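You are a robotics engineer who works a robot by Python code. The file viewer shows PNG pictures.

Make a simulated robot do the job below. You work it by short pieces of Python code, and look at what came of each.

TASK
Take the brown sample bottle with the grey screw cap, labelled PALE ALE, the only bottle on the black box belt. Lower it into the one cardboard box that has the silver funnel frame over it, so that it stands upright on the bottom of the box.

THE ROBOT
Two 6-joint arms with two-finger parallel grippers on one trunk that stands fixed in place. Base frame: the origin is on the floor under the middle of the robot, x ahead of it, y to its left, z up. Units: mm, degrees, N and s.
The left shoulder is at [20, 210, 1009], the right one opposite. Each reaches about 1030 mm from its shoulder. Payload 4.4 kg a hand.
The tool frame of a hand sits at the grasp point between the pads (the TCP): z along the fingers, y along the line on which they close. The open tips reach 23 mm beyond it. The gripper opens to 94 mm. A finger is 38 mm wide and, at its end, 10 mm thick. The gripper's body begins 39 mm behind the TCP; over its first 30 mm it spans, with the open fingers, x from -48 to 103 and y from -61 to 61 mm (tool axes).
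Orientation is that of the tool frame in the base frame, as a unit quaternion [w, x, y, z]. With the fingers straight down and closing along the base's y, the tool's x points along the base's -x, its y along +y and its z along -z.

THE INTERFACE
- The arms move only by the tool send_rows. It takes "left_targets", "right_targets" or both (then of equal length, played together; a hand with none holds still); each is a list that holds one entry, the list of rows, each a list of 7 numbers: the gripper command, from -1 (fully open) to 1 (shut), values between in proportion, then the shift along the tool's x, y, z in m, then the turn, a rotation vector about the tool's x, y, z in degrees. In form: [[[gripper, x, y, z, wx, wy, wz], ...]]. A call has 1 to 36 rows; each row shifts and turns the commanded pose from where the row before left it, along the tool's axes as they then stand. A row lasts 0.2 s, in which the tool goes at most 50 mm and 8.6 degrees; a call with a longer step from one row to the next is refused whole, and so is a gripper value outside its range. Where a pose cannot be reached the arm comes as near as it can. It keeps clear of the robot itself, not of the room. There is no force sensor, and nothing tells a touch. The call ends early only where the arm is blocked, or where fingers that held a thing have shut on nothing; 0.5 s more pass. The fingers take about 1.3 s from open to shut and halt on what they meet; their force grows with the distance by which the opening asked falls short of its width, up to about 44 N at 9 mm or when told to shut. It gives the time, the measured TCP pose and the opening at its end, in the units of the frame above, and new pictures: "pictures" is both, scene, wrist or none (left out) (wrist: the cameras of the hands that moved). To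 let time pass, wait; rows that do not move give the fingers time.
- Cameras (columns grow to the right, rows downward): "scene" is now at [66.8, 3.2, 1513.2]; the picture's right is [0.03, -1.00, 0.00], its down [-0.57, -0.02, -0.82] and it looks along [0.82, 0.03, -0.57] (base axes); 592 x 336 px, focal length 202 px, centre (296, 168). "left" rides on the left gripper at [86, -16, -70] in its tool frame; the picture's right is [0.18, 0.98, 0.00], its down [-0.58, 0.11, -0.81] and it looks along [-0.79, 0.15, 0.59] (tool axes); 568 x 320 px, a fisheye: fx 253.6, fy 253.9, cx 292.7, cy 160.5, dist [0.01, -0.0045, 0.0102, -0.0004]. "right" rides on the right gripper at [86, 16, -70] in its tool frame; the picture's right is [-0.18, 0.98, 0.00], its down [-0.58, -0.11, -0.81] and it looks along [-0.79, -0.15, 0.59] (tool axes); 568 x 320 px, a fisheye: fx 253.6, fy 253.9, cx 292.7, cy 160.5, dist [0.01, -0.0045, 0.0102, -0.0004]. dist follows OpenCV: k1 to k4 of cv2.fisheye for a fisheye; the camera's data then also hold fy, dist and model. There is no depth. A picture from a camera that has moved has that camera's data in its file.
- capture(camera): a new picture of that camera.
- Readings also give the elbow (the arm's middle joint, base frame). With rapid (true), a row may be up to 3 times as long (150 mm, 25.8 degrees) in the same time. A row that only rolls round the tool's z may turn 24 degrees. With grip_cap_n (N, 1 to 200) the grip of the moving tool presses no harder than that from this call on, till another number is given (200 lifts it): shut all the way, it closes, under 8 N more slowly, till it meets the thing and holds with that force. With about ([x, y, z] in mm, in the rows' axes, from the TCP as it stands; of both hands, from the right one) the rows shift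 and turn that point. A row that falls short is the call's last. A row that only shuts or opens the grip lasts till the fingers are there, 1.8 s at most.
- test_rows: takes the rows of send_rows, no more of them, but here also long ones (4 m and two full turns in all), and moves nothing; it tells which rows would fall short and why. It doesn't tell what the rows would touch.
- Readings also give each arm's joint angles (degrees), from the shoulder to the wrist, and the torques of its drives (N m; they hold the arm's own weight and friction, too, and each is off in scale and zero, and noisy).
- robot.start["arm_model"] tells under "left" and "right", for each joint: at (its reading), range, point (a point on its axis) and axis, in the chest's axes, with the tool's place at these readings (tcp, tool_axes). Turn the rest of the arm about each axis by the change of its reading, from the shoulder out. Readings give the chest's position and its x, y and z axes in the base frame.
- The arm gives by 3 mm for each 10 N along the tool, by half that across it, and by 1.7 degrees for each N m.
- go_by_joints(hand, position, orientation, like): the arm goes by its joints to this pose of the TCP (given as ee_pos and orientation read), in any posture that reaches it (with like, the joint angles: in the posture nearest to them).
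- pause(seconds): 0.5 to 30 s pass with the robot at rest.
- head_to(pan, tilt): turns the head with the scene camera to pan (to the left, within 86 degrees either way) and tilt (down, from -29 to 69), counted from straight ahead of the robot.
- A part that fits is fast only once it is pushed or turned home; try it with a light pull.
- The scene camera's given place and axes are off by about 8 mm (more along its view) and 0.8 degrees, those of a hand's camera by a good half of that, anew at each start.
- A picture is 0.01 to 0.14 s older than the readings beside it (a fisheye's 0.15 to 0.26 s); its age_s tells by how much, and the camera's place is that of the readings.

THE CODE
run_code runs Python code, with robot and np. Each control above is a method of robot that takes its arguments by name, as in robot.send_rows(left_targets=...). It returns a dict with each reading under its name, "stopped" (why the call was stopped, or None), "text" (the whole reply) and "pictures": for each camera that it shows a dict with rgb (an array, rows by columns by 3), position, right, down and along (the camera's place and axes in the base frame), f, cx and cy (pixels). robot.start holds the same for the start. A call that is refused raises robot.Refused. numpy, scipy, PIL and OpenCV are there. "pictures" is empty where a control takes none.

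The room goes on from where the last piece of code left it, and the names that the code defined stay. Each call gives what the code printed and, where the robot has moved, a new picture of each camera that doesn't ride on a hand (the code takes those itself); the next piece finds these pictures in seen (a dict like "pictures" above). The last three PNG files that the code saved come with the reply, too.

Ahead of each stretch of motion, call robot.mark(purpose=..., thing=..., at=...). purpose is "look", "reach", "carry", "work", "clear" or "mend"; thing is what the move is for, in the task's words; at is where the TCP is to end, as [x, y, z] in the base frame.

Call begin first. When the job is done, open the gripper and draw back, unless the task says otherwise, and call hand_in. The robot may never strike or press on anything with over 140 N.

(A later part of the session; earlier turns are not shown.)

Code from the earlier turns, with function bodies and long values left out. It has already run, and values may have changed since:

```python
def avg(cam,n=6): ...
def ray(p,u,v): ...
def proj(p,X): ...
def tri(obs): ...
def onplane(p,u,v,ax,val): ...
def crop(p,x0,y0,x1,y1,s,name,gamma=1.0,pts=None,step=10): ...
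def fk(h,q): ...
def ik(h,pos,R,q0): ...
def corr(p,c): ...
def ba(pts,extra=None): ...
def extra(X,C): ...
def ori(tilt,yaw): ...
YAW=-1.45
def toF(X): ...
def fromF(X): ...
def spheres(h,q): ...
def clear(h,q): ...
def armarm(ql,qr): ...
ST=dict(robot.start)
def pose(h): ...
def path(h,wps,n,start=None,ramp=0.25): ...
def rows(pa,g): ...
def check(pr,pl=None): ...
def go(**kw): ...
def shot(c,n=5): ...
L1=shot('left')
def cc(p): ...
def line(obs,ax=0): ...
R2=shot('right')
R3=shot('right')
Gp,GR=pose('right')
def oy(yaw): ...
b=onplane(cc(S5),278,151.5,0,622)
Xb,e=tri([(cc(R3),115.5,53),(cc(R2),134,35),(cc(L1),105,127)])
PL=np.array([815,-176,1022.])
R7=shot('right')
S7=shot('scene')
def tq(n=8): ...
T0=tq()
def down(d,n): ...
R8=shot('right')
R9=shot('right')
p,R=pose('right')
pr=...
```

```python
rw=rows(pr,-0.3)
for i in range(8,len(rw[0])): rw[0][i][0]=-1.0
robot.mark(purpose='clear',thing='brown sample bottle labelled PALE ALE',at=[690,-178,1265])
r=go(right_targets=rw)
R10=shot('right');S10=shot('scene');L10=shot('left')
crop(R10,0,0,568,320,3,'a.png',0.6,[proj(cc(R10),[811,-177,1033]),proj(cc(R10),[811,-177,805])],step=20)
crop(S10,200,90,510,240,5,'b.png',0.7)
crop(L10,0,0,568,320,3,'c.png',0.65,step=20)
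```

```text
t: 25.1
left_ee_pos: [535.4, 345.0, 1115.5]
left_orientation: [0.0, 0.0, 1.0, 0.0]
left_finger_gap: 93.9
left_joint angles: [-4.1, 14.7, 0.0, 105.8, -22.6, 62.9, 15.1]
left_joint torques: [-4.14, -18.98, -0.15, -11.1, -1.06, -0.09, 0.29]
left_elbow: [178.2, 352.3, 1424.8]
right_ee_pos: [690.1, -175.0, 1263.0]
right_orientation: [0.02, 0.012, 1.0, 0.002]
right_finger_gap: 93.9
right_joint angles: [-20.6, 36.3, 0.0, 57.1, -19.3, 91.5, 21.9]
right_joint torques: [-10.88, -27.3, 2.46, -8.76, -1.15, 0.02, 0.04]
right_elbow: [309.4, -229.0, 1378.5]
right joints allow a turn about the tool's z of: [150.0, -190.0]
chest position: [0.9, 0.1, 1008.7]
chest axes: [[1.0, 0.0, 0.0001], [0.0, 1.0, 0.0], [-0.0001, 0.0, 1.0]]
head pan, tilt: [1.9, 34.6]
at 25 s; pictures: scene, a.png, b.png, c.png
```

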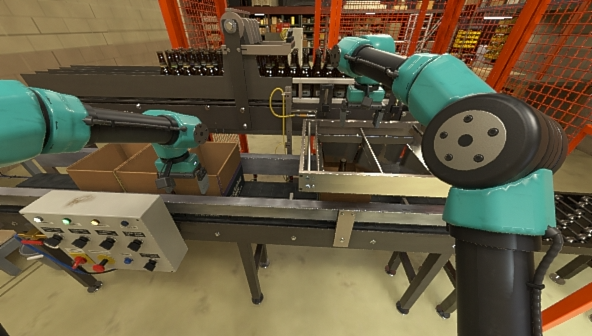

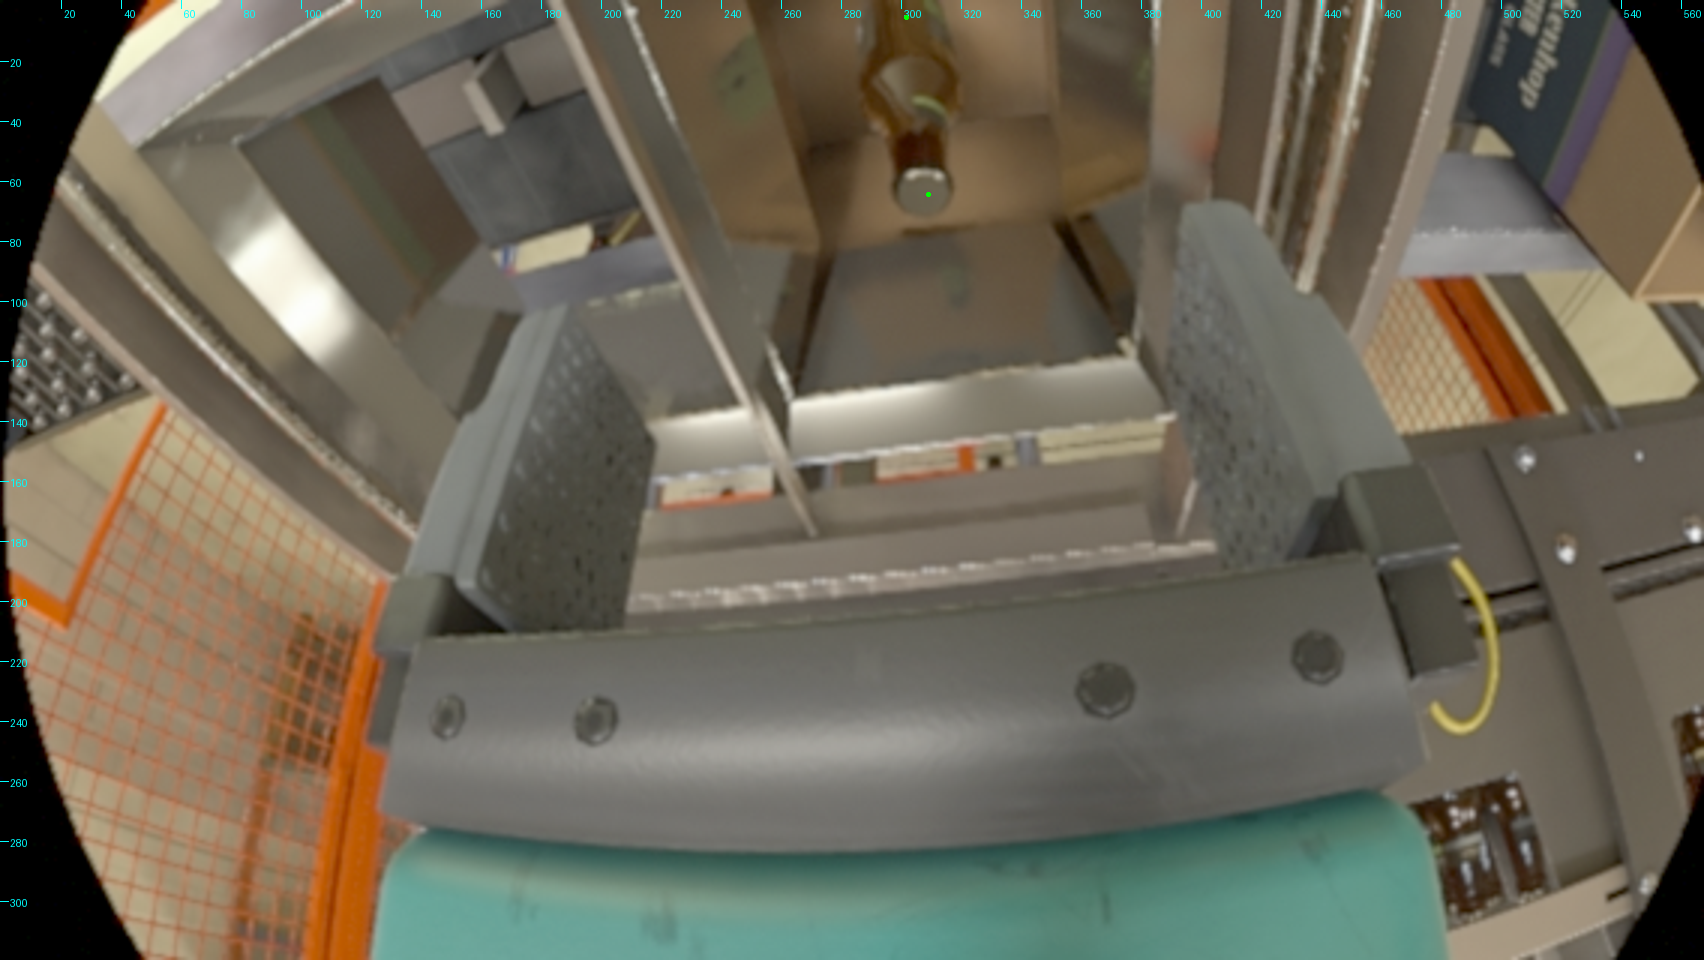

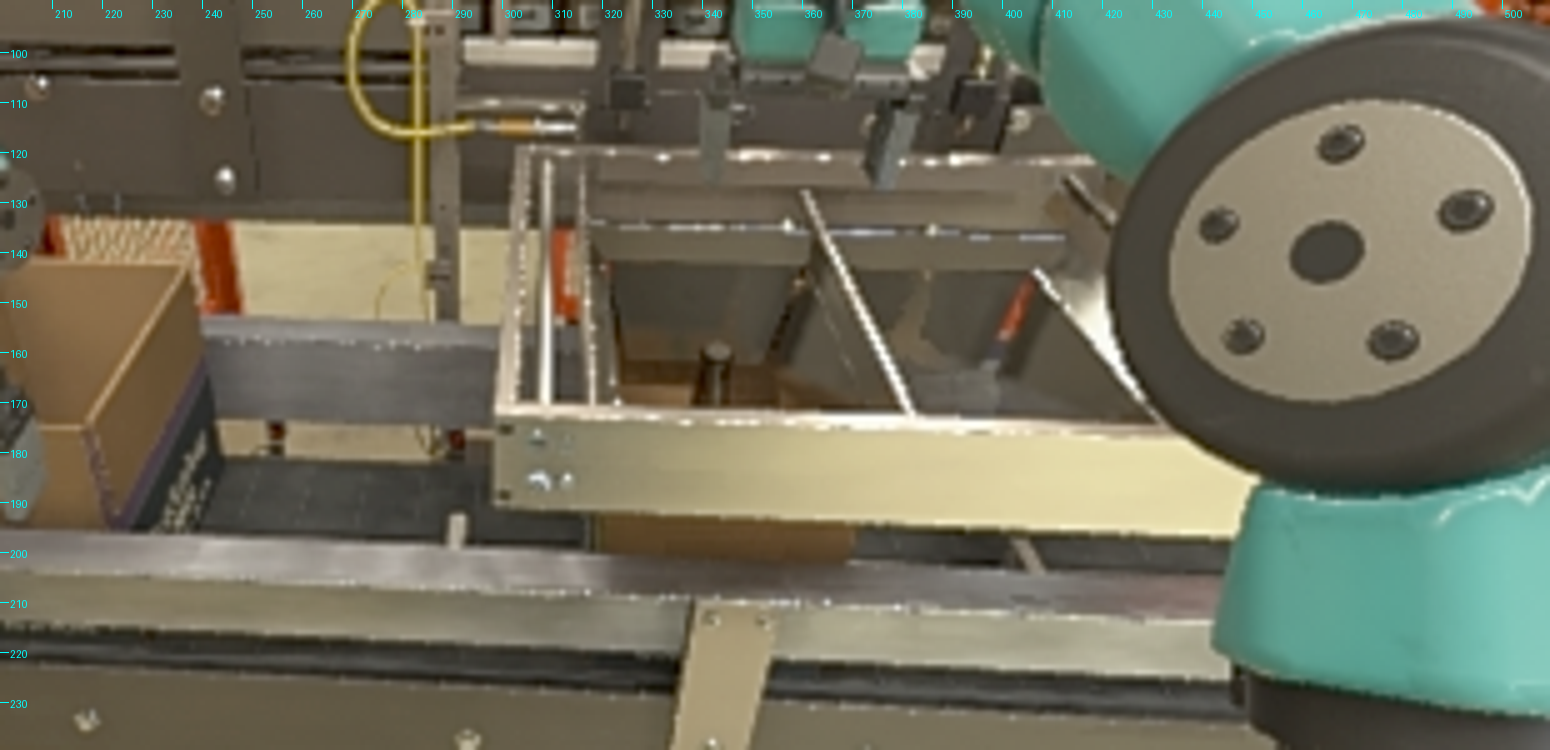

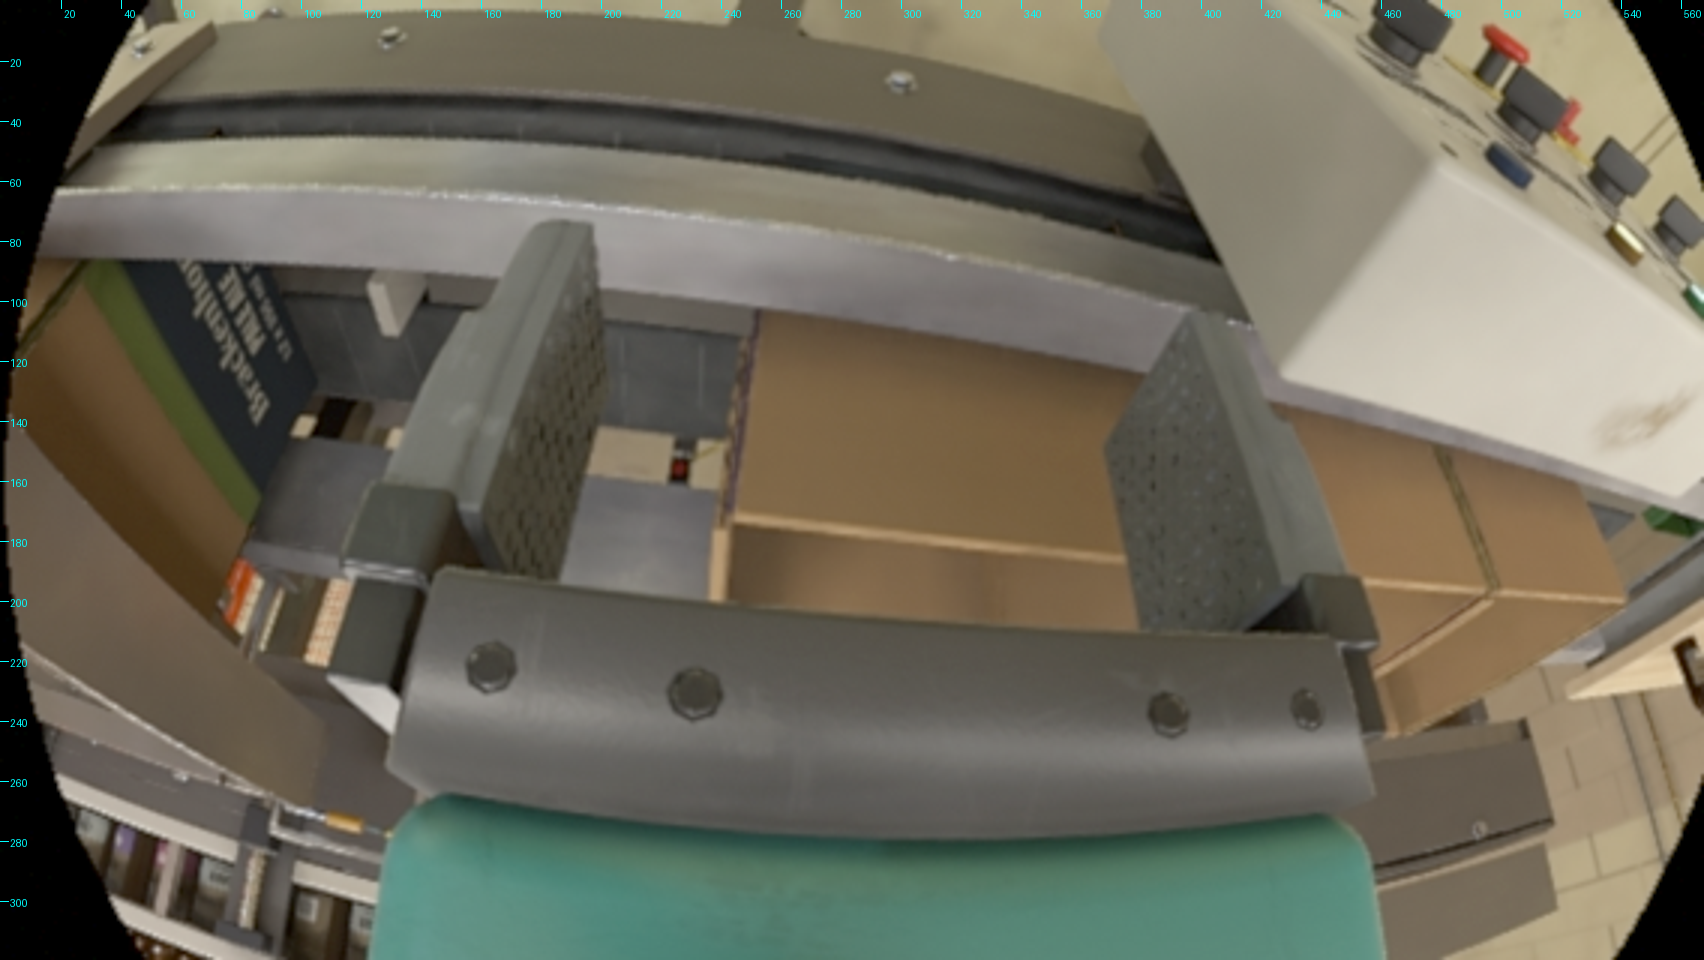

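Request:
hand_in()

```text
Handed in.
```

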